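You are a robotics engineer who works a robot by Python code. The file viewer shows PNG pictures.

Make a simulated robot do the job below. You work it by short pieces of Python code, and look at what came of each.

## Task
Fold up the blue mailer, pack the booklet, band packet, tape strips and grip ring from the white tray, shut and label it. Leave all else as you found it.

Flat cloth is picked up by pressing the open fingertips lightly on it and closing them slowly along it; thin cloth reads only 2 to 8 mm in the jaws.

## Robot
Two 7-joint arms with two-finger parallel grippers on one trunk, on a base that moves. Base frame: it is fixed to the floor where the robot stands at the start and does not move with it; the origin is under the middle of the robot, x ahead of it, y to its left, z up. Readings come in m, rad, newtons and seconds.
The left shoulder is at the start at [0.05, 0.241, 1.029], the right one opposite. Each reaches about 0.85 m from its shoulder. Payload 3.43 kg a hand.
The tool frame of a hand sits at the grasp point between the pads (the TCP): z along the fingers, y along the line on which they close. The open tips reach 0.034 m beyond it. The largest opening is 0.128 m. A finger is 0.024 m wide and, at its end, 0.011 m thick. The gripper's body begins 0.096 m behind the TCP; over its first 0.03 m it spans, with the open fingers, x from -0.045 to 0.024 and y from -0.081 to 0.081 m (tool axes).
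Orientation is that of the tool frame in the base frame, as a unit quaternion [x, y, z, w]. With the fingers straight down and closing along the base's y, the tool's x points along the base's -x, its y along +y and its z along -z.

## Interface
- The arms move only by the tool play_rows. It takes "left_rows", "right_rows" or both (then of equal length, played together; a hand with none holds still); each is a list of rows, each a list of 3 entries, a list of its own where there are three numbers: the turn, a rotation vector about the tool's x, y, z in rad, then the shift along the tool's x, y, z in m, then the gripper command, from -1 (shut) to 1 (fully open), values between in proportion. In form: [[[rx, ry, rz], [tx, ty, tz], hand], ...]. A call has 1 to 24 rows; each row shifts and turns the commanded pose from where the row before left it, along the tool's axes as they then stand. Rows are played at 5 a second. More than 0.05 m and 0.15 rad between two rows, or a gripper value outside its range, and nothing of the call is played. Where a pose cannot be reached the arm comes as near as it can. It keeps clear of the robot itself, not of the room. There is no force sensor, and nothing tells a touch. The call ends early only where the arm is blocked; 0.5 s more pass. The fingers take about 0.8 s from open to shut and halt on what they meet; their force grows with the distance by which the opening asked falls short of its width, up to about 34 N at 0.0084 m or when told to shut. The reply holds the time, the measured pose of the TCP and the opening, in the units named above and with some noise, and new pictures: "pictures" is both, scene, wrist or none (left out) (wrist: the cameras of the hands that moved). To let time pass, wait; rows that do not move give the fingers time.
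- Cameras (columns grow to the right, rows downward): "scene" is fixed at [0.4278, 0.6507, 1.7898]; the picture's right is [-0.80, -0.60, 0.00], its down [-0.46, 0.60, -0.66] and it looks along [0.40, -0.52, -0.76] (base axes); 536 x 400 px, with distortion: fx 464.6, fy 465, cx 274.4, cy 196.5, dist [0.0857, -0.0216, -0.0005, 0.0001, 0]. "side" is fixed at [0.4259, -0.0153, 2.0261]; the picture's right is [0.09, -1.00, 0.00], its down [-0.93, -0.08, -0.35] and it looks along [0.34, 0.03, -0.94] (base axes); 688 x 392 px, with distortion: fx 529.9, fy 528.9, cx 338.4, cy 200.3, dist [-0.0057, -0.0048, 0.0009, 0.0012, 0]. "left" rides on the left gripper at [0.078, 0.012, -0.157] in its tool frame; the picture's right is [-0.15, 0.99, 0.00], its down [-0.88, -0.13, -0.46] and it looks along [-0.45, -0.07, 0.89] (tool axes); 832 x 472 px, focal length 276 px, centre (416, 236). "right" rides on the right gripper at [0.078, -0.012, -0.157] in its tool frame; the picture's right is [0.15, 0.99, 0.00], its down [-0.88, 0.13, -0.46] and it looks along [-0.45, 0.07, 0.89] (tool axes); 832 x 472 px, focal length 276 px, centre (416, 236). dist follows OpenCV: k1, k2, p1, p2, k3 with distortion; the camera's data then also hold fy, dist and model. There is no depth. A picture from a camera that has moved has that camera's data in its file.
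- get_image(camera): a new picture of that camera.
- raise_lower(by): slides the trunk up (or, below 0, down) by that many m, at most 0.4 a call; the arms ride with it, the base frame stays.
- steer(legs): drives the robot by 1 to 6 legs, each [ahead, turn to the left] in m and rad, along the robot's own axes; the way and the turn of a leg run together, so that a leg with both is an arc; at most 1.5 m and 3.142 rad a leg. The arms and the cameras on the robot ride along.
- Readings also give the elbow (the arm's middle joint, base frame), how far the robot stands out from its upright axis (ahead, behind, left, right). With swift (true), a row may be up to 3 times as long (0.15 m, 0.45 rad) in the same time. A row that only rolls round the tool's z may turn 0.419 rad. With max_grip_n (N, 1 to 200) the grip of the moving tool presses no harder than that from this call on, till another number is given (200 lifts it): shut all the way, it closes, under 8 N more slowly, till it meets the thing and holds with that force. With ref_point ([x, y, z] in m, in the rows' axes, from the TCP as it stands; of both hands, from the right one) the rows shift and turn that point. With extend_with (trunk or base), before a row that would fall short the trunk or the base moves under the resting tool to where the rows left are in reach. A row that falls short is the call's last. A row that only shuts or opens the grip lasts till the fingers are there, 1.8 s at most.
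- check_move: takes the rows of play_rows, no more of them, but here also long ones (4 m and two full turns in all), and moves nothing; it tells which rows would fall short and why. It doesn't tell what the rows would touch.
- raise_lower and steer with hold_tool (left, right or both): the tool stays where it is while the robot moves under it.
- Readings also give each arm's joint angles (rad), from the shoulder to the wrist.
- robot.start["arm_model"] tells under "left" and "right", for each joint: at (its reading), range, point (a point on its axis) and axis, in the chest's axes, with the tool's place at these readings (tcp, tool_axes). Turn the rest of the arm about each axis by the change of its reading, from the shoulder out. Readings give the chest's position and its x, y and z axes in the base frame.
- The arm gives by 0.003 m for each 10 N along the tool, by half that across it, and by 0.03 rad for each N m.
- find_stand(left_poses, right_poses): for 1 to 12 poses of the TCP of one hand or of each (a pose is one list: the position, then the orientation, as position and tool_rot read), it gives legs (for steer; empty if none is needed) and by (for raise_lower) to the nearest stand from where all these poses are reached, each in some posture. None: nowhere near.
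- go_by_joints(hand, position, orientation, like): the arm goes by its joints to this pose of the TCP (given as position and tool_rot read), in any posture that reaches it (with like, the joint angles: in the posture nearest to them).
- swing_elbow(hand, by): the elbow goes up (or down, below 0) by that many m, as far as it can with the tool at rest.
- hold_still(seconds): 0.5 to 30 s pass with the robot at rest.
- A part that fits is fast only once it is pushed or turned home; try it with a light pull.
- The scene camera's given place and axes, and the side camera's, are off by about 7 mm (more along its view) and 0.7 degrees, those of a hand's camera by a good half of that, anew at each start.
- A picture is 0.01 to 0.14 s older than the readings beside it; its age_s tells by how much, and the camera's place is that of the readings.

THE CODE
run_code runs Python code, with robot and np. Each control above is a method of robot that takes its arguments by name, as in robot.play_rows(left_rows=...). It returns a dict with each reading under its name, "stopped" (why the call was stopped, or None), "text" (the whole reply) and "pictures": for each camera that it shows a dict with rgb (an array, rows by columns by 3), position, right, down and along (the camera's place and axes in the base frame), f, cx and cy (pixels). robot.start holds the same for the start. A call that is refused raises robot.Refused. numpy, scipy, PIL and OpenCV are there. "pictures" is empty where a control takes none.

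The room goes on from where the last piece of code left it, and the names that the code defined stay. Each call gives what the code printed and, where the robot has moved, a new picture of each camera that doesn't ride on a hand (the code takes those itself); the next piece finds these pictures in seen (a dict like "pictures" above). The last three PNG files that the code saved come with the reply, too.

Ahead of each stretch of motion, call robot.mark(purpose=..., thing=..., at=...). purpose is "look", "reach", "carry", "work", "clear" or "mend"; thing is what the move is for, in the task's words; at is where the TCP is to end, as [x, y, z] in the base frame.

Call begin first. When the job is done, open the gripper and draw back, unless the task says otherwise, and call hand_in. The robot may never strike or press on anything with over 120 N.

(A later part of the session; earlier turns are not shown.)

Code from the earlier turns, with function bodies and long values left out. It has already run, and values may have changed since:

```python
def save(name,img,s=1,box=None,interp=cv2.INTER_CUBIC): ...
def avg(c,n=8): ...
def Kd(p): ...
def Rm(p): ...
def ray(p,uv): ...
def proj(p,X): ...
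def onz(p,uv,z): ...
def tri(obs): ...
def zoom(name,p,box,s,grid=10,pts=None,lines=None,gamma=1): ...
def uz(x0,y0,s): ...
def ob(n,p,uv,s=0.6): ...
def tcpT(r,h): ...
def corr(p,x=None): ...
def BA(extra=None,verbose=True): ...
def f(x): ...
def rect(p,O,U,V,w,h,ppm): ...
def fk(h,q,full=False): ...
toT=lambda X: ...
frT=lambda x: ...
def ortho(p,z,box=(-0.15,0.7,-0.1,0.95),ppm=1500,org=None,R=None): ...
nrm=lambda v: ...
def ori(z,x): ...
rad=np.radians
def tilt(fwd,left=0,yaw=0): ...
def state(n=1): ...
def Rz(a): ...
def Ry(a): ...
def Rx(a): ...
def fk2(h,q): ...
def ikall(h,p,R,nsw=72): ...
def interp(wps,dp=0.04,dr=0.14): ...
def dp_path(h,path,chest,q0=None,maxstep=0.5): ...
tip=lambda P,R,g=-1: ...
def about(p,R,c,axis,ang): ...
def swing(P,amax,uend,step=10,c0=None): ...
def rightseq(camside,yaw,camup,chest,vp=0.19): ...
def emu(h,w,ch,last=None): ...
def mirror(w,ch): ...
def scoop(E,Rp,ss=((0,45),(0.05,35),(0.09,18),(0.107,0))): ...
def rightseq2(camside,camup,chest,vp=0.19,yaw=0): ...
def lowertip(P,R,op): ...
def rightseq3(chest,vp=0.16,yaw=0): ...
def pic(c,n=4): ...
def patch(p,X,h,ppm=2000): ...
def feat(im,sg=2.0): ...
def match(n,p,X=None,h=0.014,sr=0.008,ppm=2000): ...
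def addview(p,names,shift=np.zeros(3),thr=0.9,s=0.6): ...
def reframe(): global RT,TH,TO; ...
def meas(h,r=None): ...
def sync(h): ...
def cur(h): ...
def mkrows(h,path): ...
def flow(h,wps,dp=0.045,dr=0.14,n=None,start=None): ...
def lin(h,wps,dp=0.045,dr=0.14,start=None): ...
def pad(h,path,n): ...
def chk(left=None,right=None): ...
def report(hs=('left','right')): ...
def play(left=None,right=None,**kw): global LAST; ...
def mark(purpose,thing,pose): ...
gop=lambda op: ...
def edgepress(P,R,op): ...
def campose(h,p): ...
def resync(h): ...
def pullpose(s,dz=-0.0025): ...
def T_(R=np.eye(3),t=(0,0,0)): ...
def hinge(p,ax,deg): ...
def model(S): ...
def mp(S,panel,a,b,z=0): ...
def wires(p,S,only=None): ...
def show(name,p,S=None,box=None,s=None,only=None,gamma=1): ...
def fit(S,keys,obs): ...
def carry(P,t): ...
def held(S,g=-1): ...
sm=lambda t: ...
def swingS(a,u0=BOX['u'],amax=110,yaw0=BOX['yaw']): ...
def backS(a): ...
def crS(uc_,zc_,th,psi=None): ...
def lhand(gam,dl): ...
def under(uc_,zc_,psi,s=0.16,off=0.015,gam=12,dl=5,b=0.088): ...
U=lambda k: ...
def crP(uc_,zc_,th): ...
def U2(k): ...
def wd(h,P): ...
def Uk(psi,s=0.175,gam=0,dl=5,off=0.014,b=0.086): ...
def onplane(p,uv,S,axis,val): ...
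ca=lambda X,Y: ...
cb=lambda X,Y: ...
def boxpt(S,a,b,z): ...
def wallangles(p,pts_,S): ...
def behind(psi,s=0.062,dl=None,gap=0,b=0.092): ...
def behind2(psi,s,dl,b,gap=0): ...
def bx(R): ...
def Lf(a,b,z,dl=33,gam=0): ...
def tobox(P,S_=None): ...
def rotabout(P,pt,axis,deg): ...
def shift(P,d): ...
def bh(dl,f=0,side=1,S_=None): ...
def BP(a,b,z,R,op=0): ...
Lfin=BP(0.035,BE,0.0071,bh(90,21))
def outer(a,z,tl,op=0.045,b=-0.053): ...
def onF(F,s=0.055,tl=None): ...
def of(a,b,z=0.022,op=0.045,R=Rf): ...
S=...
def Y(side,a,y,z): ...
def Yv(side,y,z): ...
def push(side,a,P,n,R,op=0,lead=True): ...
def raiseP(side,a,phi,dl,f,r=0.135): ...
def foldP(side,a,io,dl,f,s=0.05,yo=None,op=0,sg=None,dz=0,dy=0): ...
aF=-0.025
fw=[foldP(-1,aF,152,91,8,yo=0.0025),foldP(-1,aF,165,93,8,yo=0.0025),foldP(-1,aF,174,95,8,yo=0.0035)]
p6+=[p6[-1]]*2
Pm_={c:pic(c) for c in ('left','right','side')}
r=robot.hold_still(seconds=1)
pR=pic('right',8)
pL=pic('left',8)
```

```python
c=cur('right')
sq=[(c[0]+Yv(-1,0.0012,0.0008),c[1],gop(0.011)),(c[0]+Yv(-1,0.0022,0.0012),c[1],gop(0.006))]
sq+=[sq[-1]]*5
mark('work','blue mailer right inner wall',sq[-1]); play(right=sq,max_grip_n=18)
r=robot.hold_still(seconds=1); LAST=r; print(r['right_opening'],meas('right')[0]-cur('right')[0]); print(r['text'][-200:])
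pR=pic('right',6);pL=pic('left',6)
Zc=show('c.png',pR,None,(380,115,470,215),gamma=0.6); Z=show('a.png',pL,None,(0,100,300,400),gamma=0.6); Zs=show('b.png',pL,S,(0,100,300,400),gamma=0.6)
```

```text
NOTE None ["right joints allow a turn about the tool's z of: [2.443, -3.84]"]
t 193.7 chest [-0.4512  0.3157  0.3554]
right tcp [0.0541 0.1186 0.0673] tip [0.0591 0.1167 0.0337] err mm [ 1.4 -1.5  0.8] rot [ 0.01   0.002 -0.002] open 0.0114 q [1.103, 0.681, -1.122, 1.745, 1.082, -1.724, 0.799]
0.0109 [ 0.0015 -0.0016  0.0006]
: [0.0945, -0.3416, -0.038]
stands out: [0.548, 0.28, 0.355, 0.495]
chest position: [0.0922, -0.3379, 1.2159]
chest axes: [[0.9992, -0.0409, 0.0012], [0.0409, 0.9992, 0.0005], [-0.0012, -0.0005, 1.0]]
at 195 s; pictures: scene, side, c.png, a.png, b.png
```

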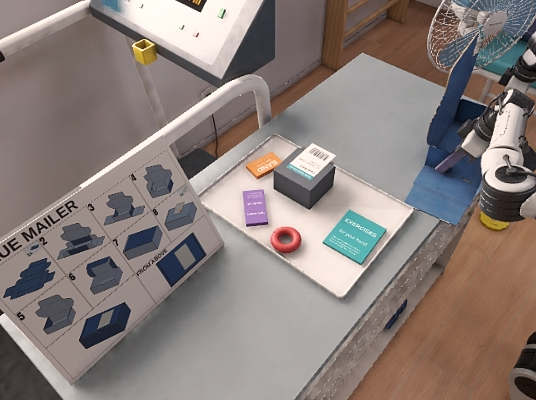

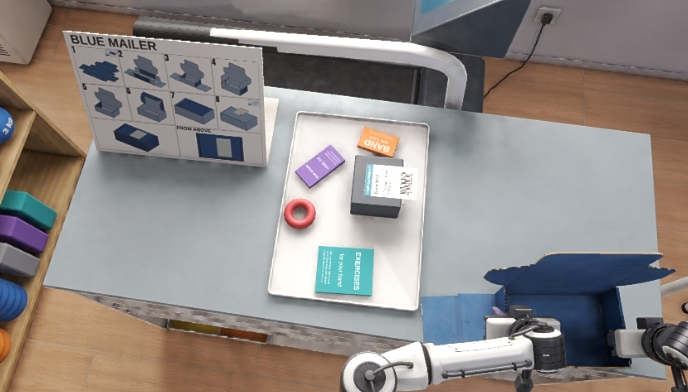

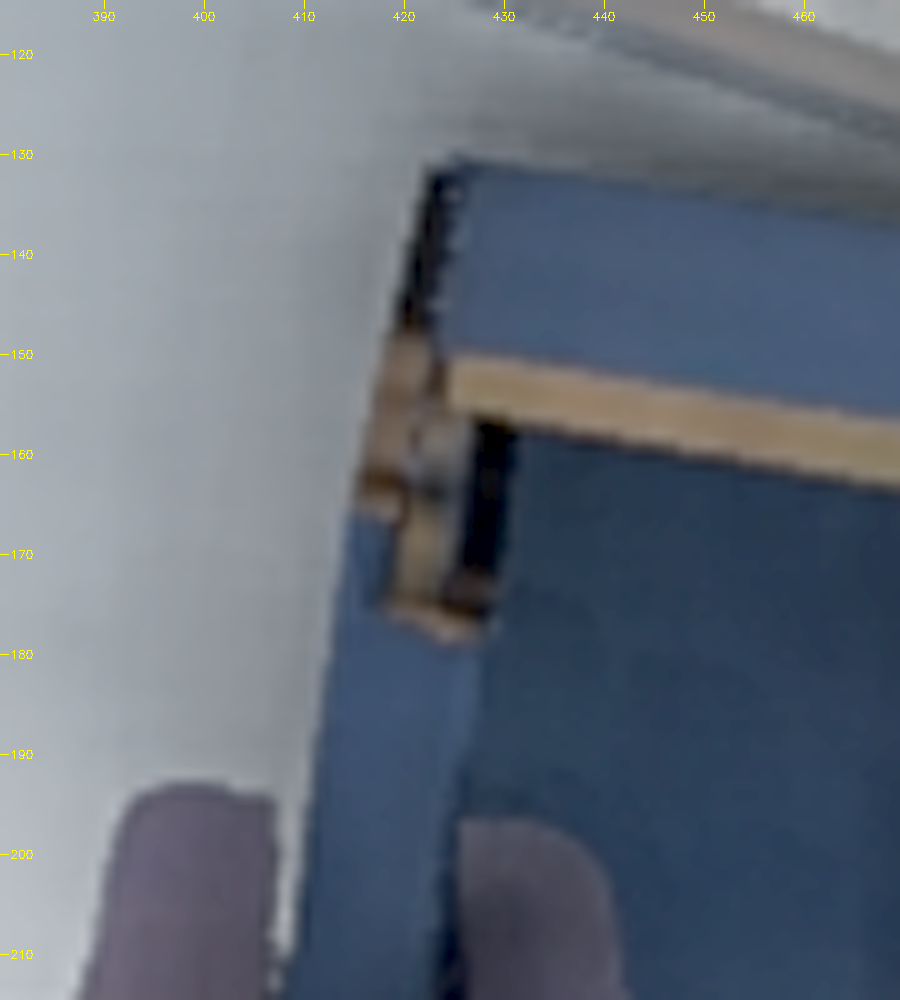

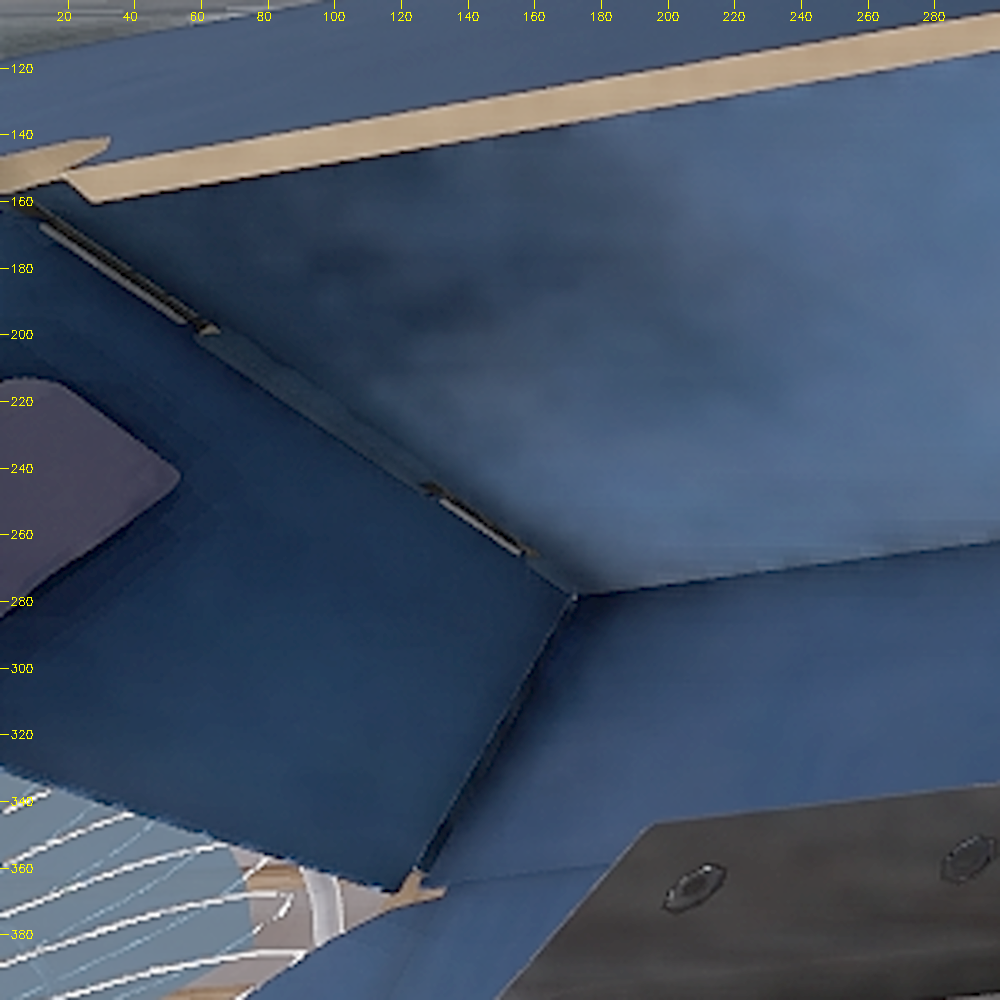

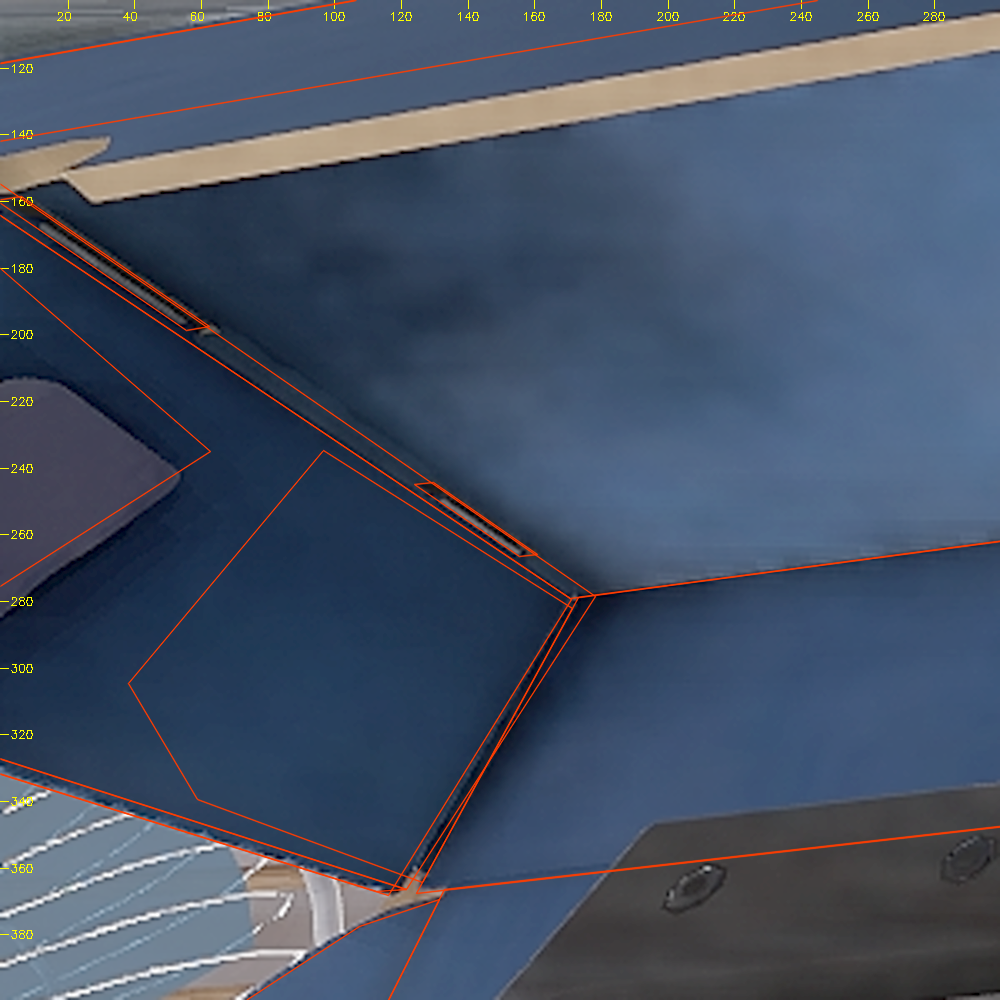

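```python
c=cur('right')
mark('work','blue mailer right inner wall',shift(c,[0,0,-0.012]))
for dz in (0.006,0.012):
    play(right=[shift(c,[0,0,-dz+0.003]),shift(c,[0,0,-dz])]); print(LAST['text'].split('chest axes')[1][100:])
pR=pic('right',6);pL=pic('left',6)
Zc=show('c.png',pR,None,(380,115,470,215),gamma=0.6); Z=show('a.png',pL,None,(0,100,300,400),gamma=0.6)
```

```text
NOTE None ["right joints allow a turn about the tool's z of: [2.443, -3.84]"]
t 195.3 chest [-0.4518  0.3145  0.3557]
right tcp [0.0542 0.1185 0.0668] tip [0.0592 0.1169 0.0332] err mm [ 1.5 -1.6  6.3] rot [ 0.019  0.005 -0.001] open 0.0109 q [1.098, 0.684, -1.117, 1.74, 1.087, -1.717, 0.792]

NOTE None ["right joints allow a turn about the tool's z of: [2.443, -3.84]"]
t 196.2 chest [-0.4522  0.3146  0.3556]
right tcp [0.0548 0.1185 0.0649] tip [0.06   0.1169 0.0313] err mm [ 2.1 -1.6 10.4] rot [ 0.022 -0.003 -0.003] open 0.0113 q [1.089, 0.688, -1.117, 1.744, 1.075, -1.705, 0.794]
at 196 s; pictures: scene, side, c.png, a.png
```

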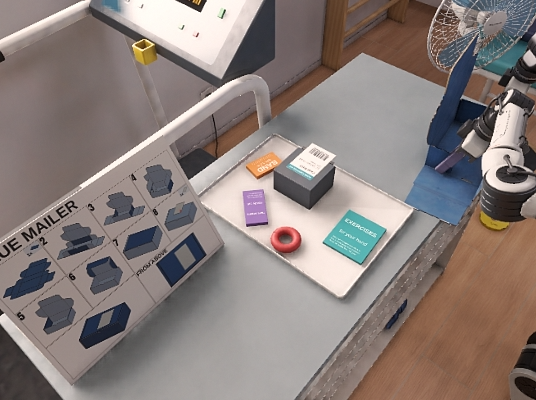

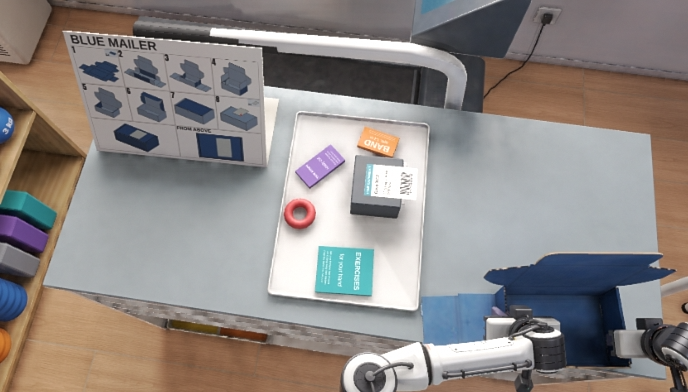

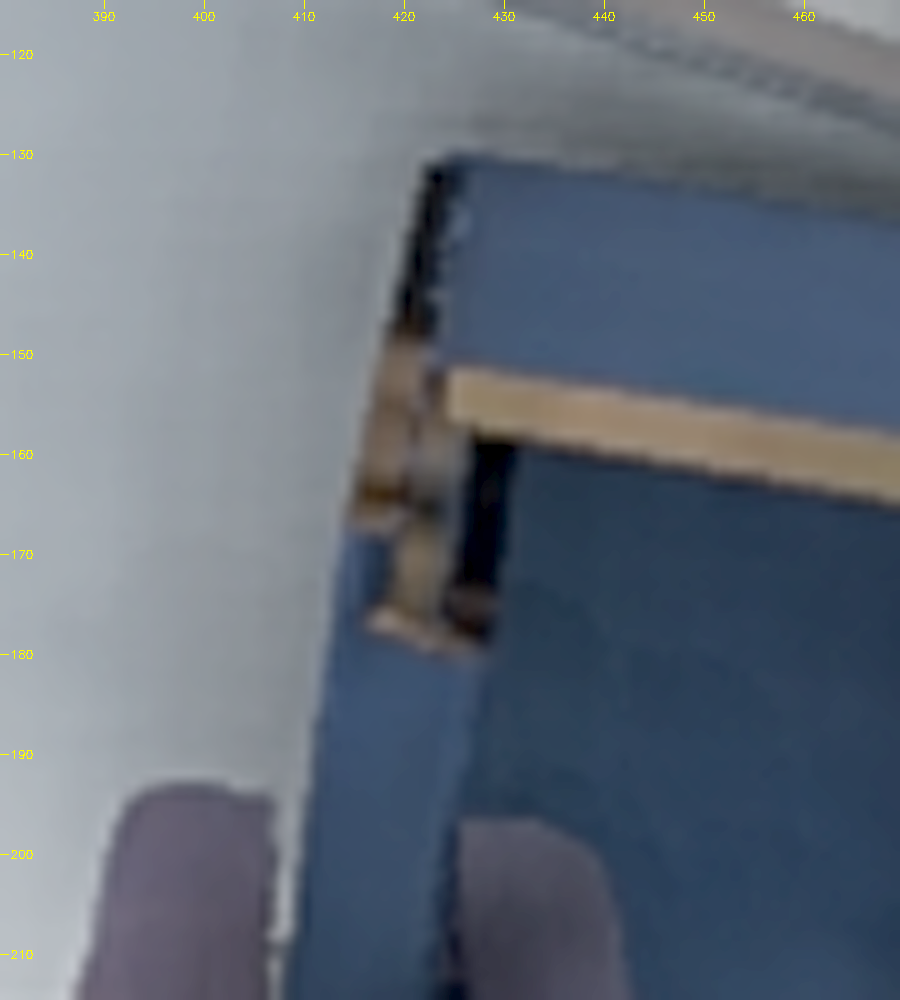

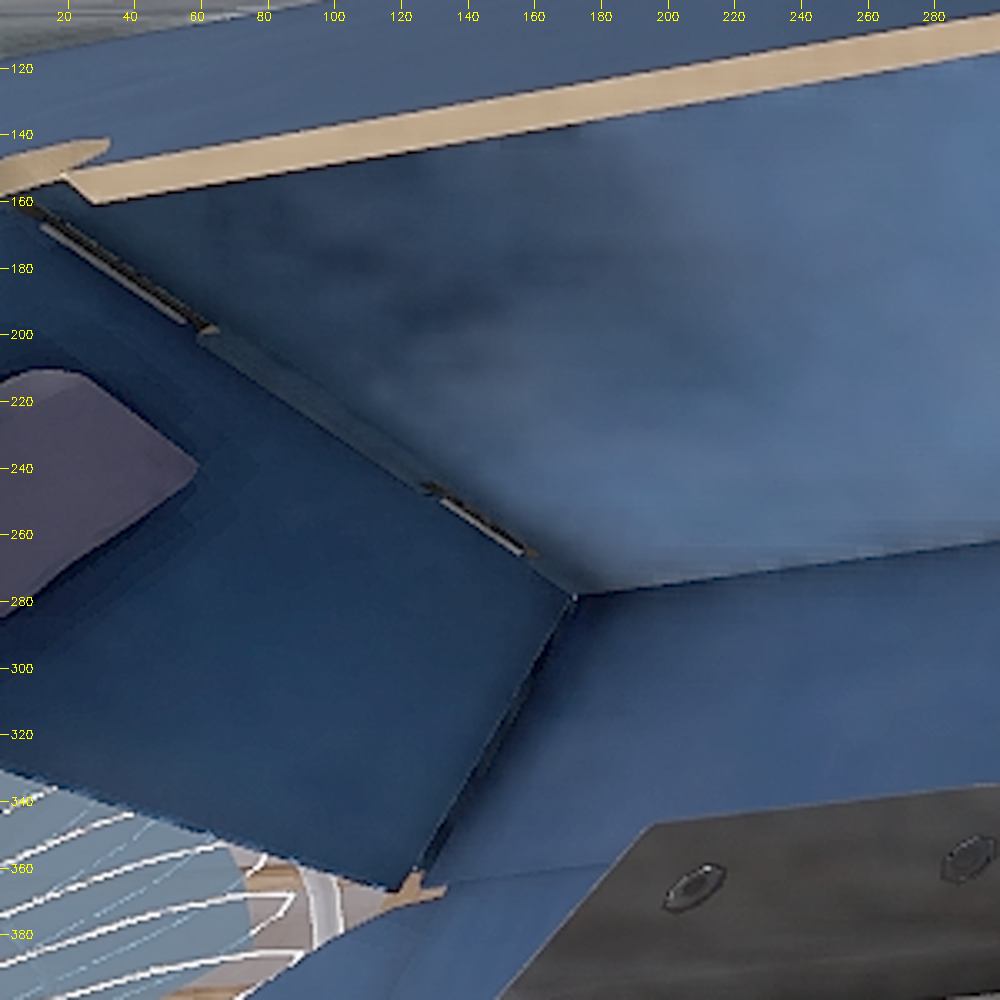

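```python
pL=pic('left',12)
Z=show('a.png',pL,None,(0,150,90,220),gamma=0.5); Za=show('b.png',pL,None,(110,230,190,290),gamma=0.5)
for nm,uv in [('crease1',Zc(375,618)),('crease2',Zc(470,652)),('o top',Zc(378,520)),('wall top',Zc(450,395)),('base',Zc(440,165))]:
    print(nm,onplane(pR,uv,S,0,{'crease1':-0.072,'crease2':-0.072,'o top':-0.075,'wall top':-0.082,'base':-0.075}[nm]).round(4))
```

```text
crease1 [-0.072  -0.1158  0.0767]
crease2 [-0.072  -0.1109  0.0789]
o top [-0.075  -0.1165  0.0715]
wall top [-0.082  -0.1139  0.0718]
base [-0.075  -0.1174  0.004 ]
at 196 s; pictures: a.png, b.png
```

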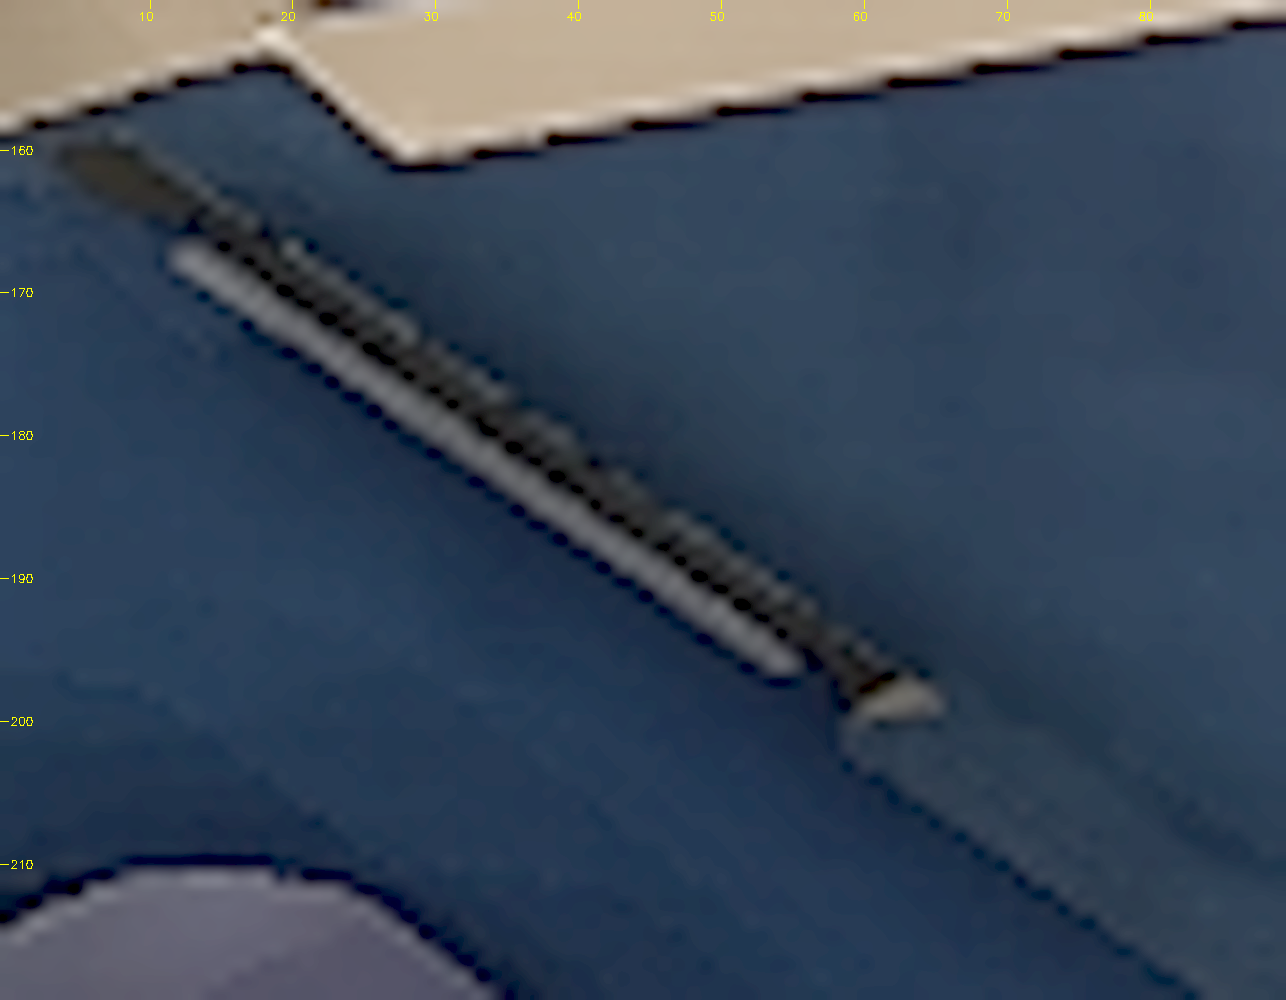

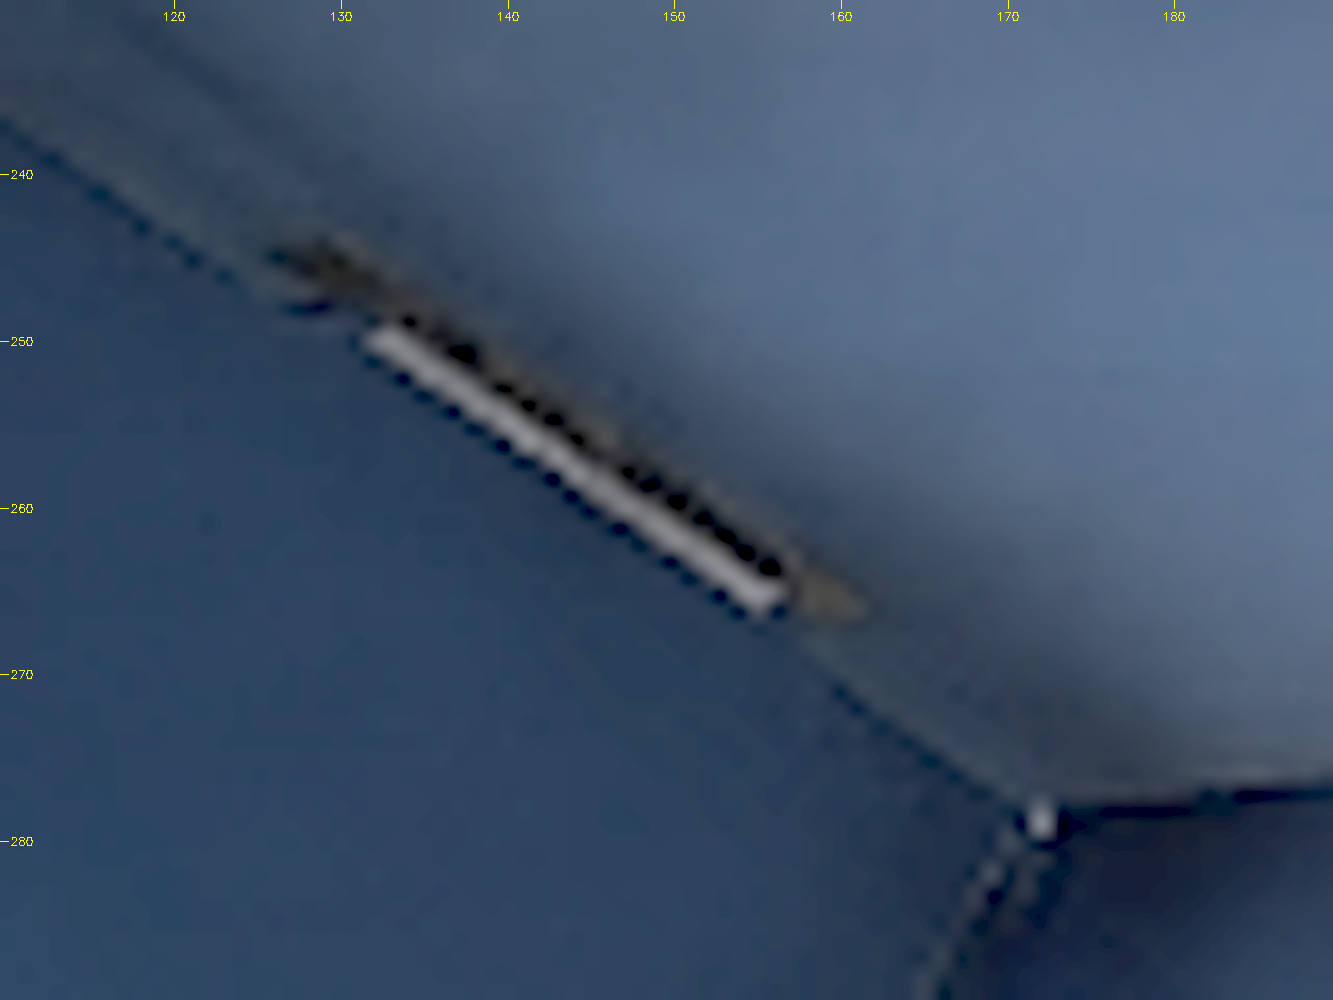

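```python
for nm,uv in [('slot near end F',Z(945,703)),('slot near start F',Z(130,145)),('slot near end B',Za(868,605)),('slot near start B',Za(338,245)),('slot far end F',Z(850,720))]:
    print(nm,onplane(pL,uv,S,2,0.0025).round(4))
for nm,uv in [('stripe0',Z(180,258)),('stripe1',Z(792,664)),('stripe2',Za(378,340)),('stripe3',Za(772,598)),('wall edge',Z(1100,932)),('wall edge2',Za(100,190)),('wall edge3',Za(950,768))]:
    print(nm,[onplane(pL,uv,S,1,b).round(4).tolist() for b in (-0.1102,-0.1112)])
```

```text
slot near end F [-0.024  -0.1064  0.0025]
slot near start F [-0.0541 -0.1069  0.0025]
slot near end B [ 0.0534 -0.1067  0.0025]
slot near start B [ 0.0235 -0.1072  0.0025]
slot far end F [-0.0239 -0.1113  0.0025]
stripe0 [[-0.0496, -0.1102, 0.0031], [-0.0493, -0.1112, 0.0024]]
stripe1 [[-0.0272, -0.1102, 0.0026], [-0.0268, -0.1112, 0.002]]
stripe2 [[0.0292, -0.1102, 0.0033], [0.0298, -0.1112, 0.0026]]
stripe3 [[0.0515, -0.1102, 0.0028], [0.0522, -0.1112, 0.0022]]
wall edge [[-0.0122, -0.1102, 0.0049], [-0.0117, -0.1112, 0.0043]]
wall edge2 [[0.0161, -0.1102, 0.0048], [0.0166, -0.1112, 0.0042]]
wall edge3 [[0.0644, -0.1102, 0.005], [0.0651, -0.1112, 0.0043]]
at 196 s; pictures: none, as the robot has not moved
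```

```python
c=cur('right'); aax=Rz(rad(S['yaw']))@[1,0,0]
E=Y(-1,aF-0.007,0.0012,0.079)+(c[0]-meas('right')[0])
c1=(c[0]+Yv(-1,0.003,0),c[1],-1)
t=rotabout(c1,E+Yv(-1,0.003,0),aax,-5)
print((Rz(rad(S['yaw'])).T@t[1][:,2]).round(3),(Rz(rad(S['yaw'])).T@c[1][:,2]).round(3))
c2=shift(t,Yv(-1,-0.0018,-0.003))
mark('work','blue mailer right inner wall',c2)
play(right=[c1,c1,c1]+lin('right',[c2],dp=0.002,dr=0.03,start=c1)+[c2,c2],max_grip_n=26); print(LAST['text'].split('chest axes')[1][80:])
pR=pic('right',6);pL=pic('left',8)
Zc=show('c.png',pR,None,(380,115,470,215),gamma=0.6); Z=show('a.png',pL,None,(0,140,200,300),gamma=0.5)
```

```text
[ 0.139 -0.172 -0.975] [ 0.139 -0.086 -0.986]
NOTE None ["right joints allow a turn about the tool's z of: [2.443, -4.014]"]
t 197.9 chest [-0.453   0.3154  0.3544]
right tcp [0.0552 0.1186 0.0626] tip [0.0607 0.1152 0.0292] err mm [ 2.2  0.9 11.5] rot [ 0.053 -0.001 -0.   ] open 0.0137 q [1.103, 0.66, -1.145, 1.742, 1.035, -1.74, 0.81]
at 198 s; pictures: scene, side, c.png, a.png
```

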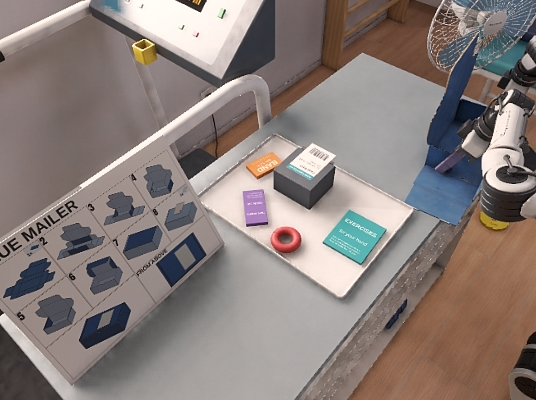

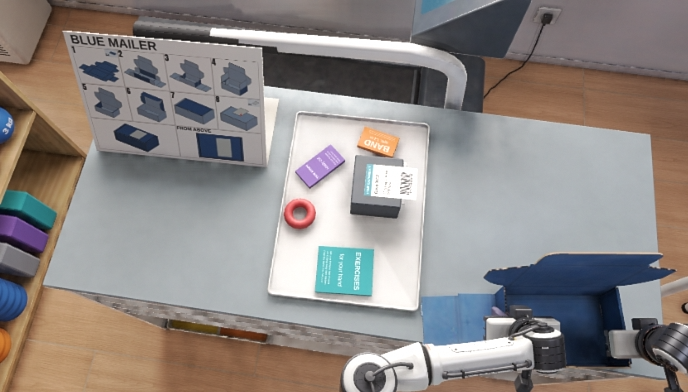

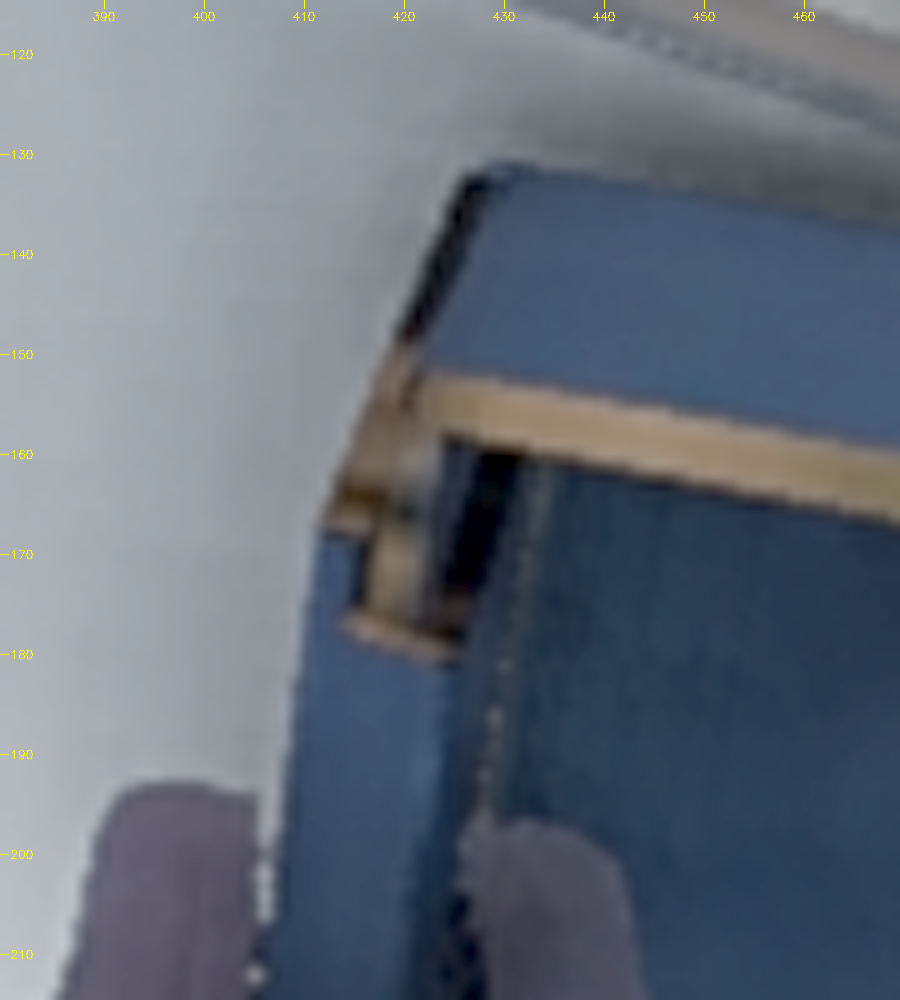

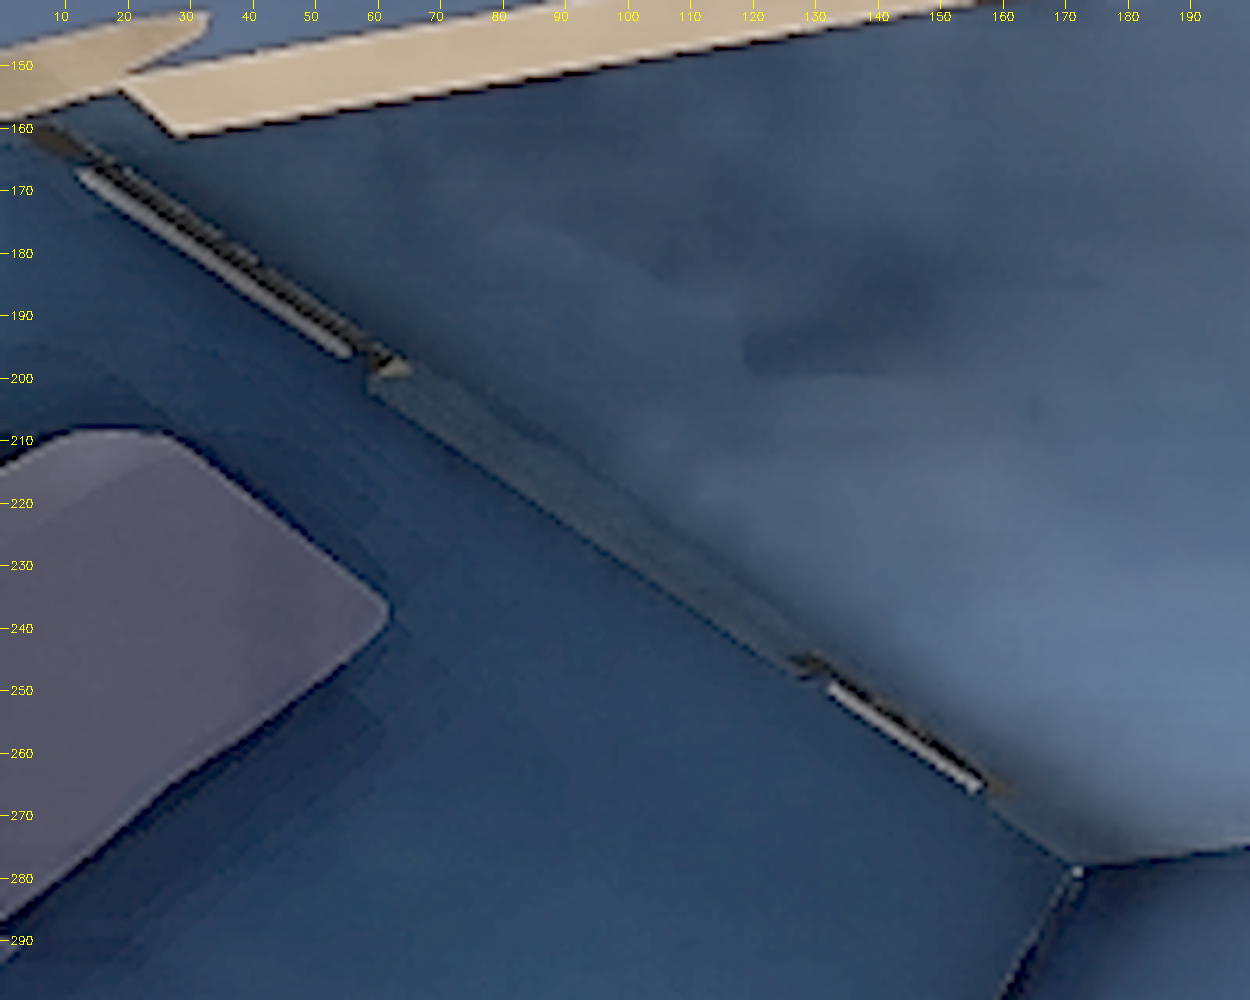

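```python
pR=pic('right',16)
Zc=show('c.png',pR,None,(405,150,450,205),gamma=0.45); Zs=show('b.png',pR,S,(380,115,480,300),gamma=0.5); Za=show('a.png',pR,None,(380,115,480,300),gamma=0.5)
print(tobox(toT(corr(pR)['position'])))
```

```text
[-0.128  -0.1043  0.2036]
at 198 s; pictures: c.png, b.png, a.png
```

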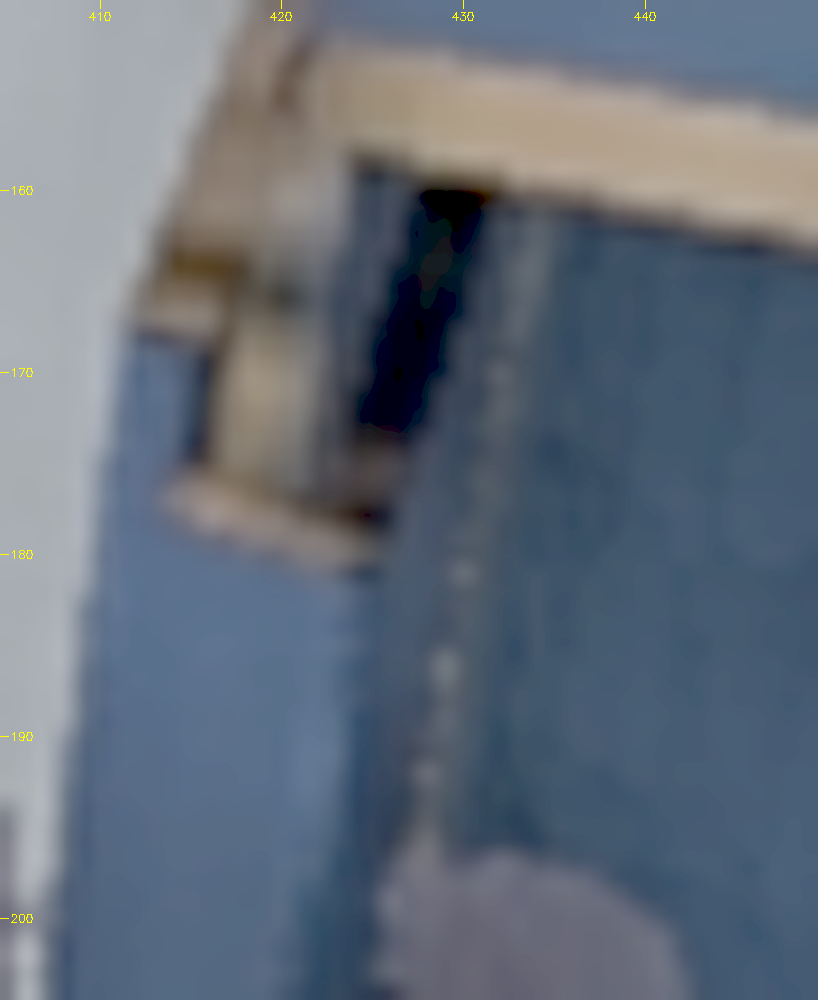

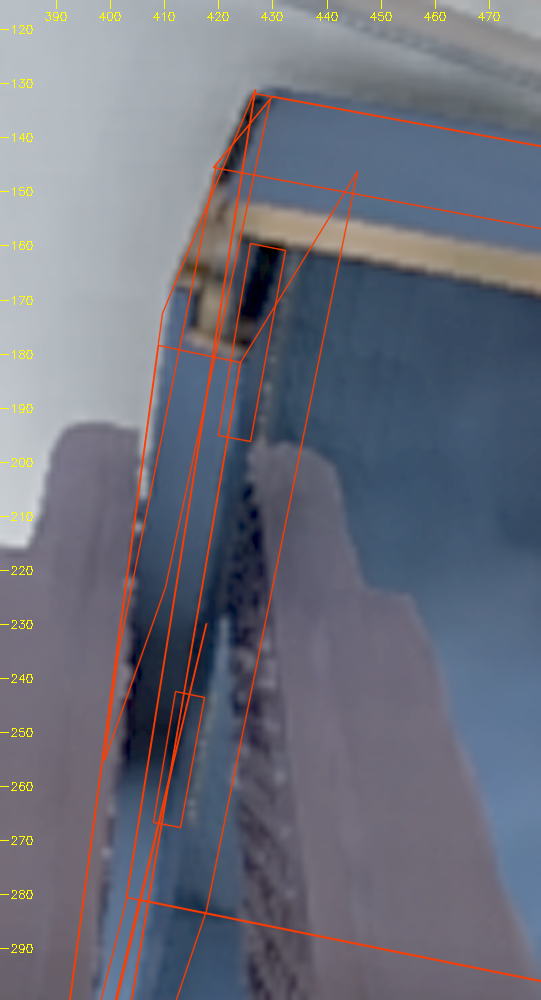

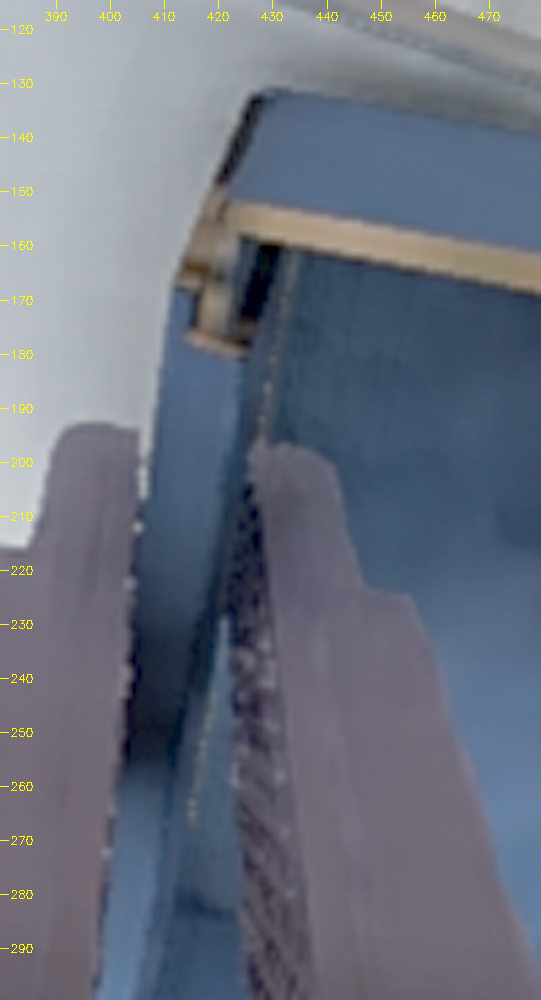

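```python
pm,Rm_=meas('right'); tm=pm+0.034*Rm_[:,2]; print('R tip box',tobox(tm))
Rhold=tip(tm+Yv(-1,-0.0012,-0.002),bh(94.5,8,-1),-1)
def edgeP(side,a,y,z,dl,f=0):
    "the far hand's lower fingertip edge at (y,z) of the wall on this side"
    R=bh(dl,f,-side); dn=R[:,1]*(1 if R[2,1]<0 else -1)
    return tip(Y(side,a,y,z)-0.0105*dn+0.0008*R[:,2],R,-1)
Lc=cur('left'); Lo=(Lfin[0],Lfin[1],gop(0.025))
Lup=(Lfin[0]-0.095*Lfin[1][:,2],Lfin[1],gop(0.025))
Lpre=edgeP(-1,0.03,-0.005,0.094,20)
wl=[Lup,BP(0.01,0.05,0.112,bh(62,10),0.01),BP(0.025,-0.05,0.112,bh(32,3),0),Lpre]
pl=[Lo,Lo]+flow('left',wl,start=Lo)
chk(left=pl+[edgeP(-1,0.03,-0.006,0.074,20)],right=[Rhold]); print([round(float(wd('left',p)),3) for p in pl])
```

```text
R tip box [-0.0224 -0.1171  0.0292]
check(15 rows): every row is in reach
[0.461, 0.461, 0.44, 0.426, 0.42, 0.422, 0.429, 0.438, 0.445, 0.454, 0.467, 0.485, 0.509, 0.541]
at 198 s; pictures: scene, side
```

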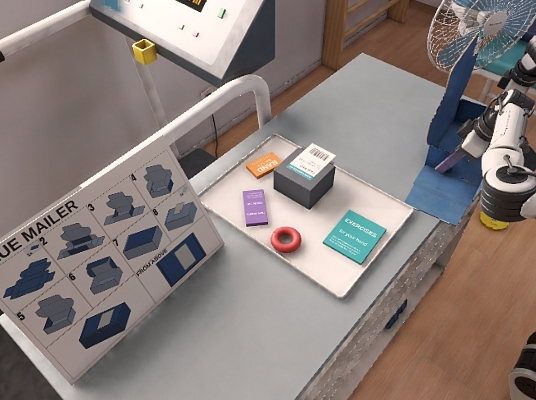

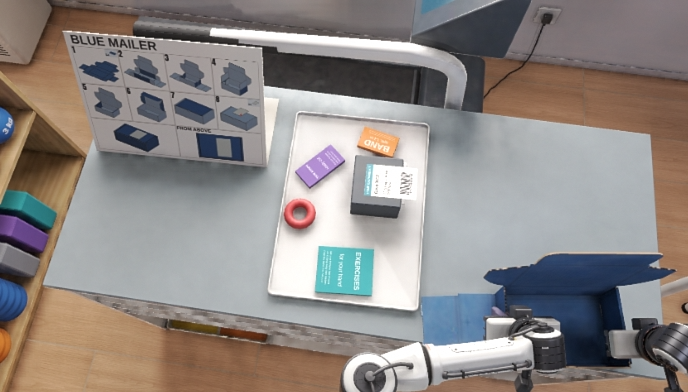

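```python
mark('work','blue mailer right inner wall',Rhold)
play(right=lin('right',[Rhold],dp=0.006,dr=0.05)+[Rhold]*2,max_grip_n=7)
pL0=pic('left',6); Z=show('a.png',pL0,None,(0,140,200,300),gamma=0.5)
mark('reach','blue mailer right inner wall',Lpre); play(left=pl,max_grip_n=30)
S.update(oR=90,sR=55,iR=125,F=84,eFR=90,eBR=90)
Pm_={c:pic(c) for c in ('left','right','side')}
Z=show('b.png',Pm_['left'],S,gamma=0.7);Zs=show('c.png',Pm_['right'],S,(300,80,620,330),gamma=0.6)
```

```text
NOTE None ["right joints allow a turn about the tool's z of: [2.443, -3.84]"]
t 199.2 chest [-0.4512  0.3155  0.3553]
right tcp [0.0551 0.1193 0.0597] tip [0.06   0.1176 0.0261] err mm [-0.5  0.9 -1.1] rot [0.008 0.005 0.   ] open 0.012 q [1.087, 0.679, -1.119, 1.731, 1.072, -1.709, 0.787]
NOTE None ["left joints allow a turn about the tool's z of: [3.491, -2.967]"]
t 202.5 chest [-0.45    0.316   0.3556]
left tcp [0.1082 0.1543 0.1156] tip [0.1127 0.1227 0.1039] err mm [ 0.1 -0.4  0.4] rot [0.002 0.003 0.002] open 0.0003 q [0.927, 0.075, -0.962, 1.107, 1.702, -0.803, 0.541]
at 202 s; pictures: scene, side, a.png, b.png, c.png
```

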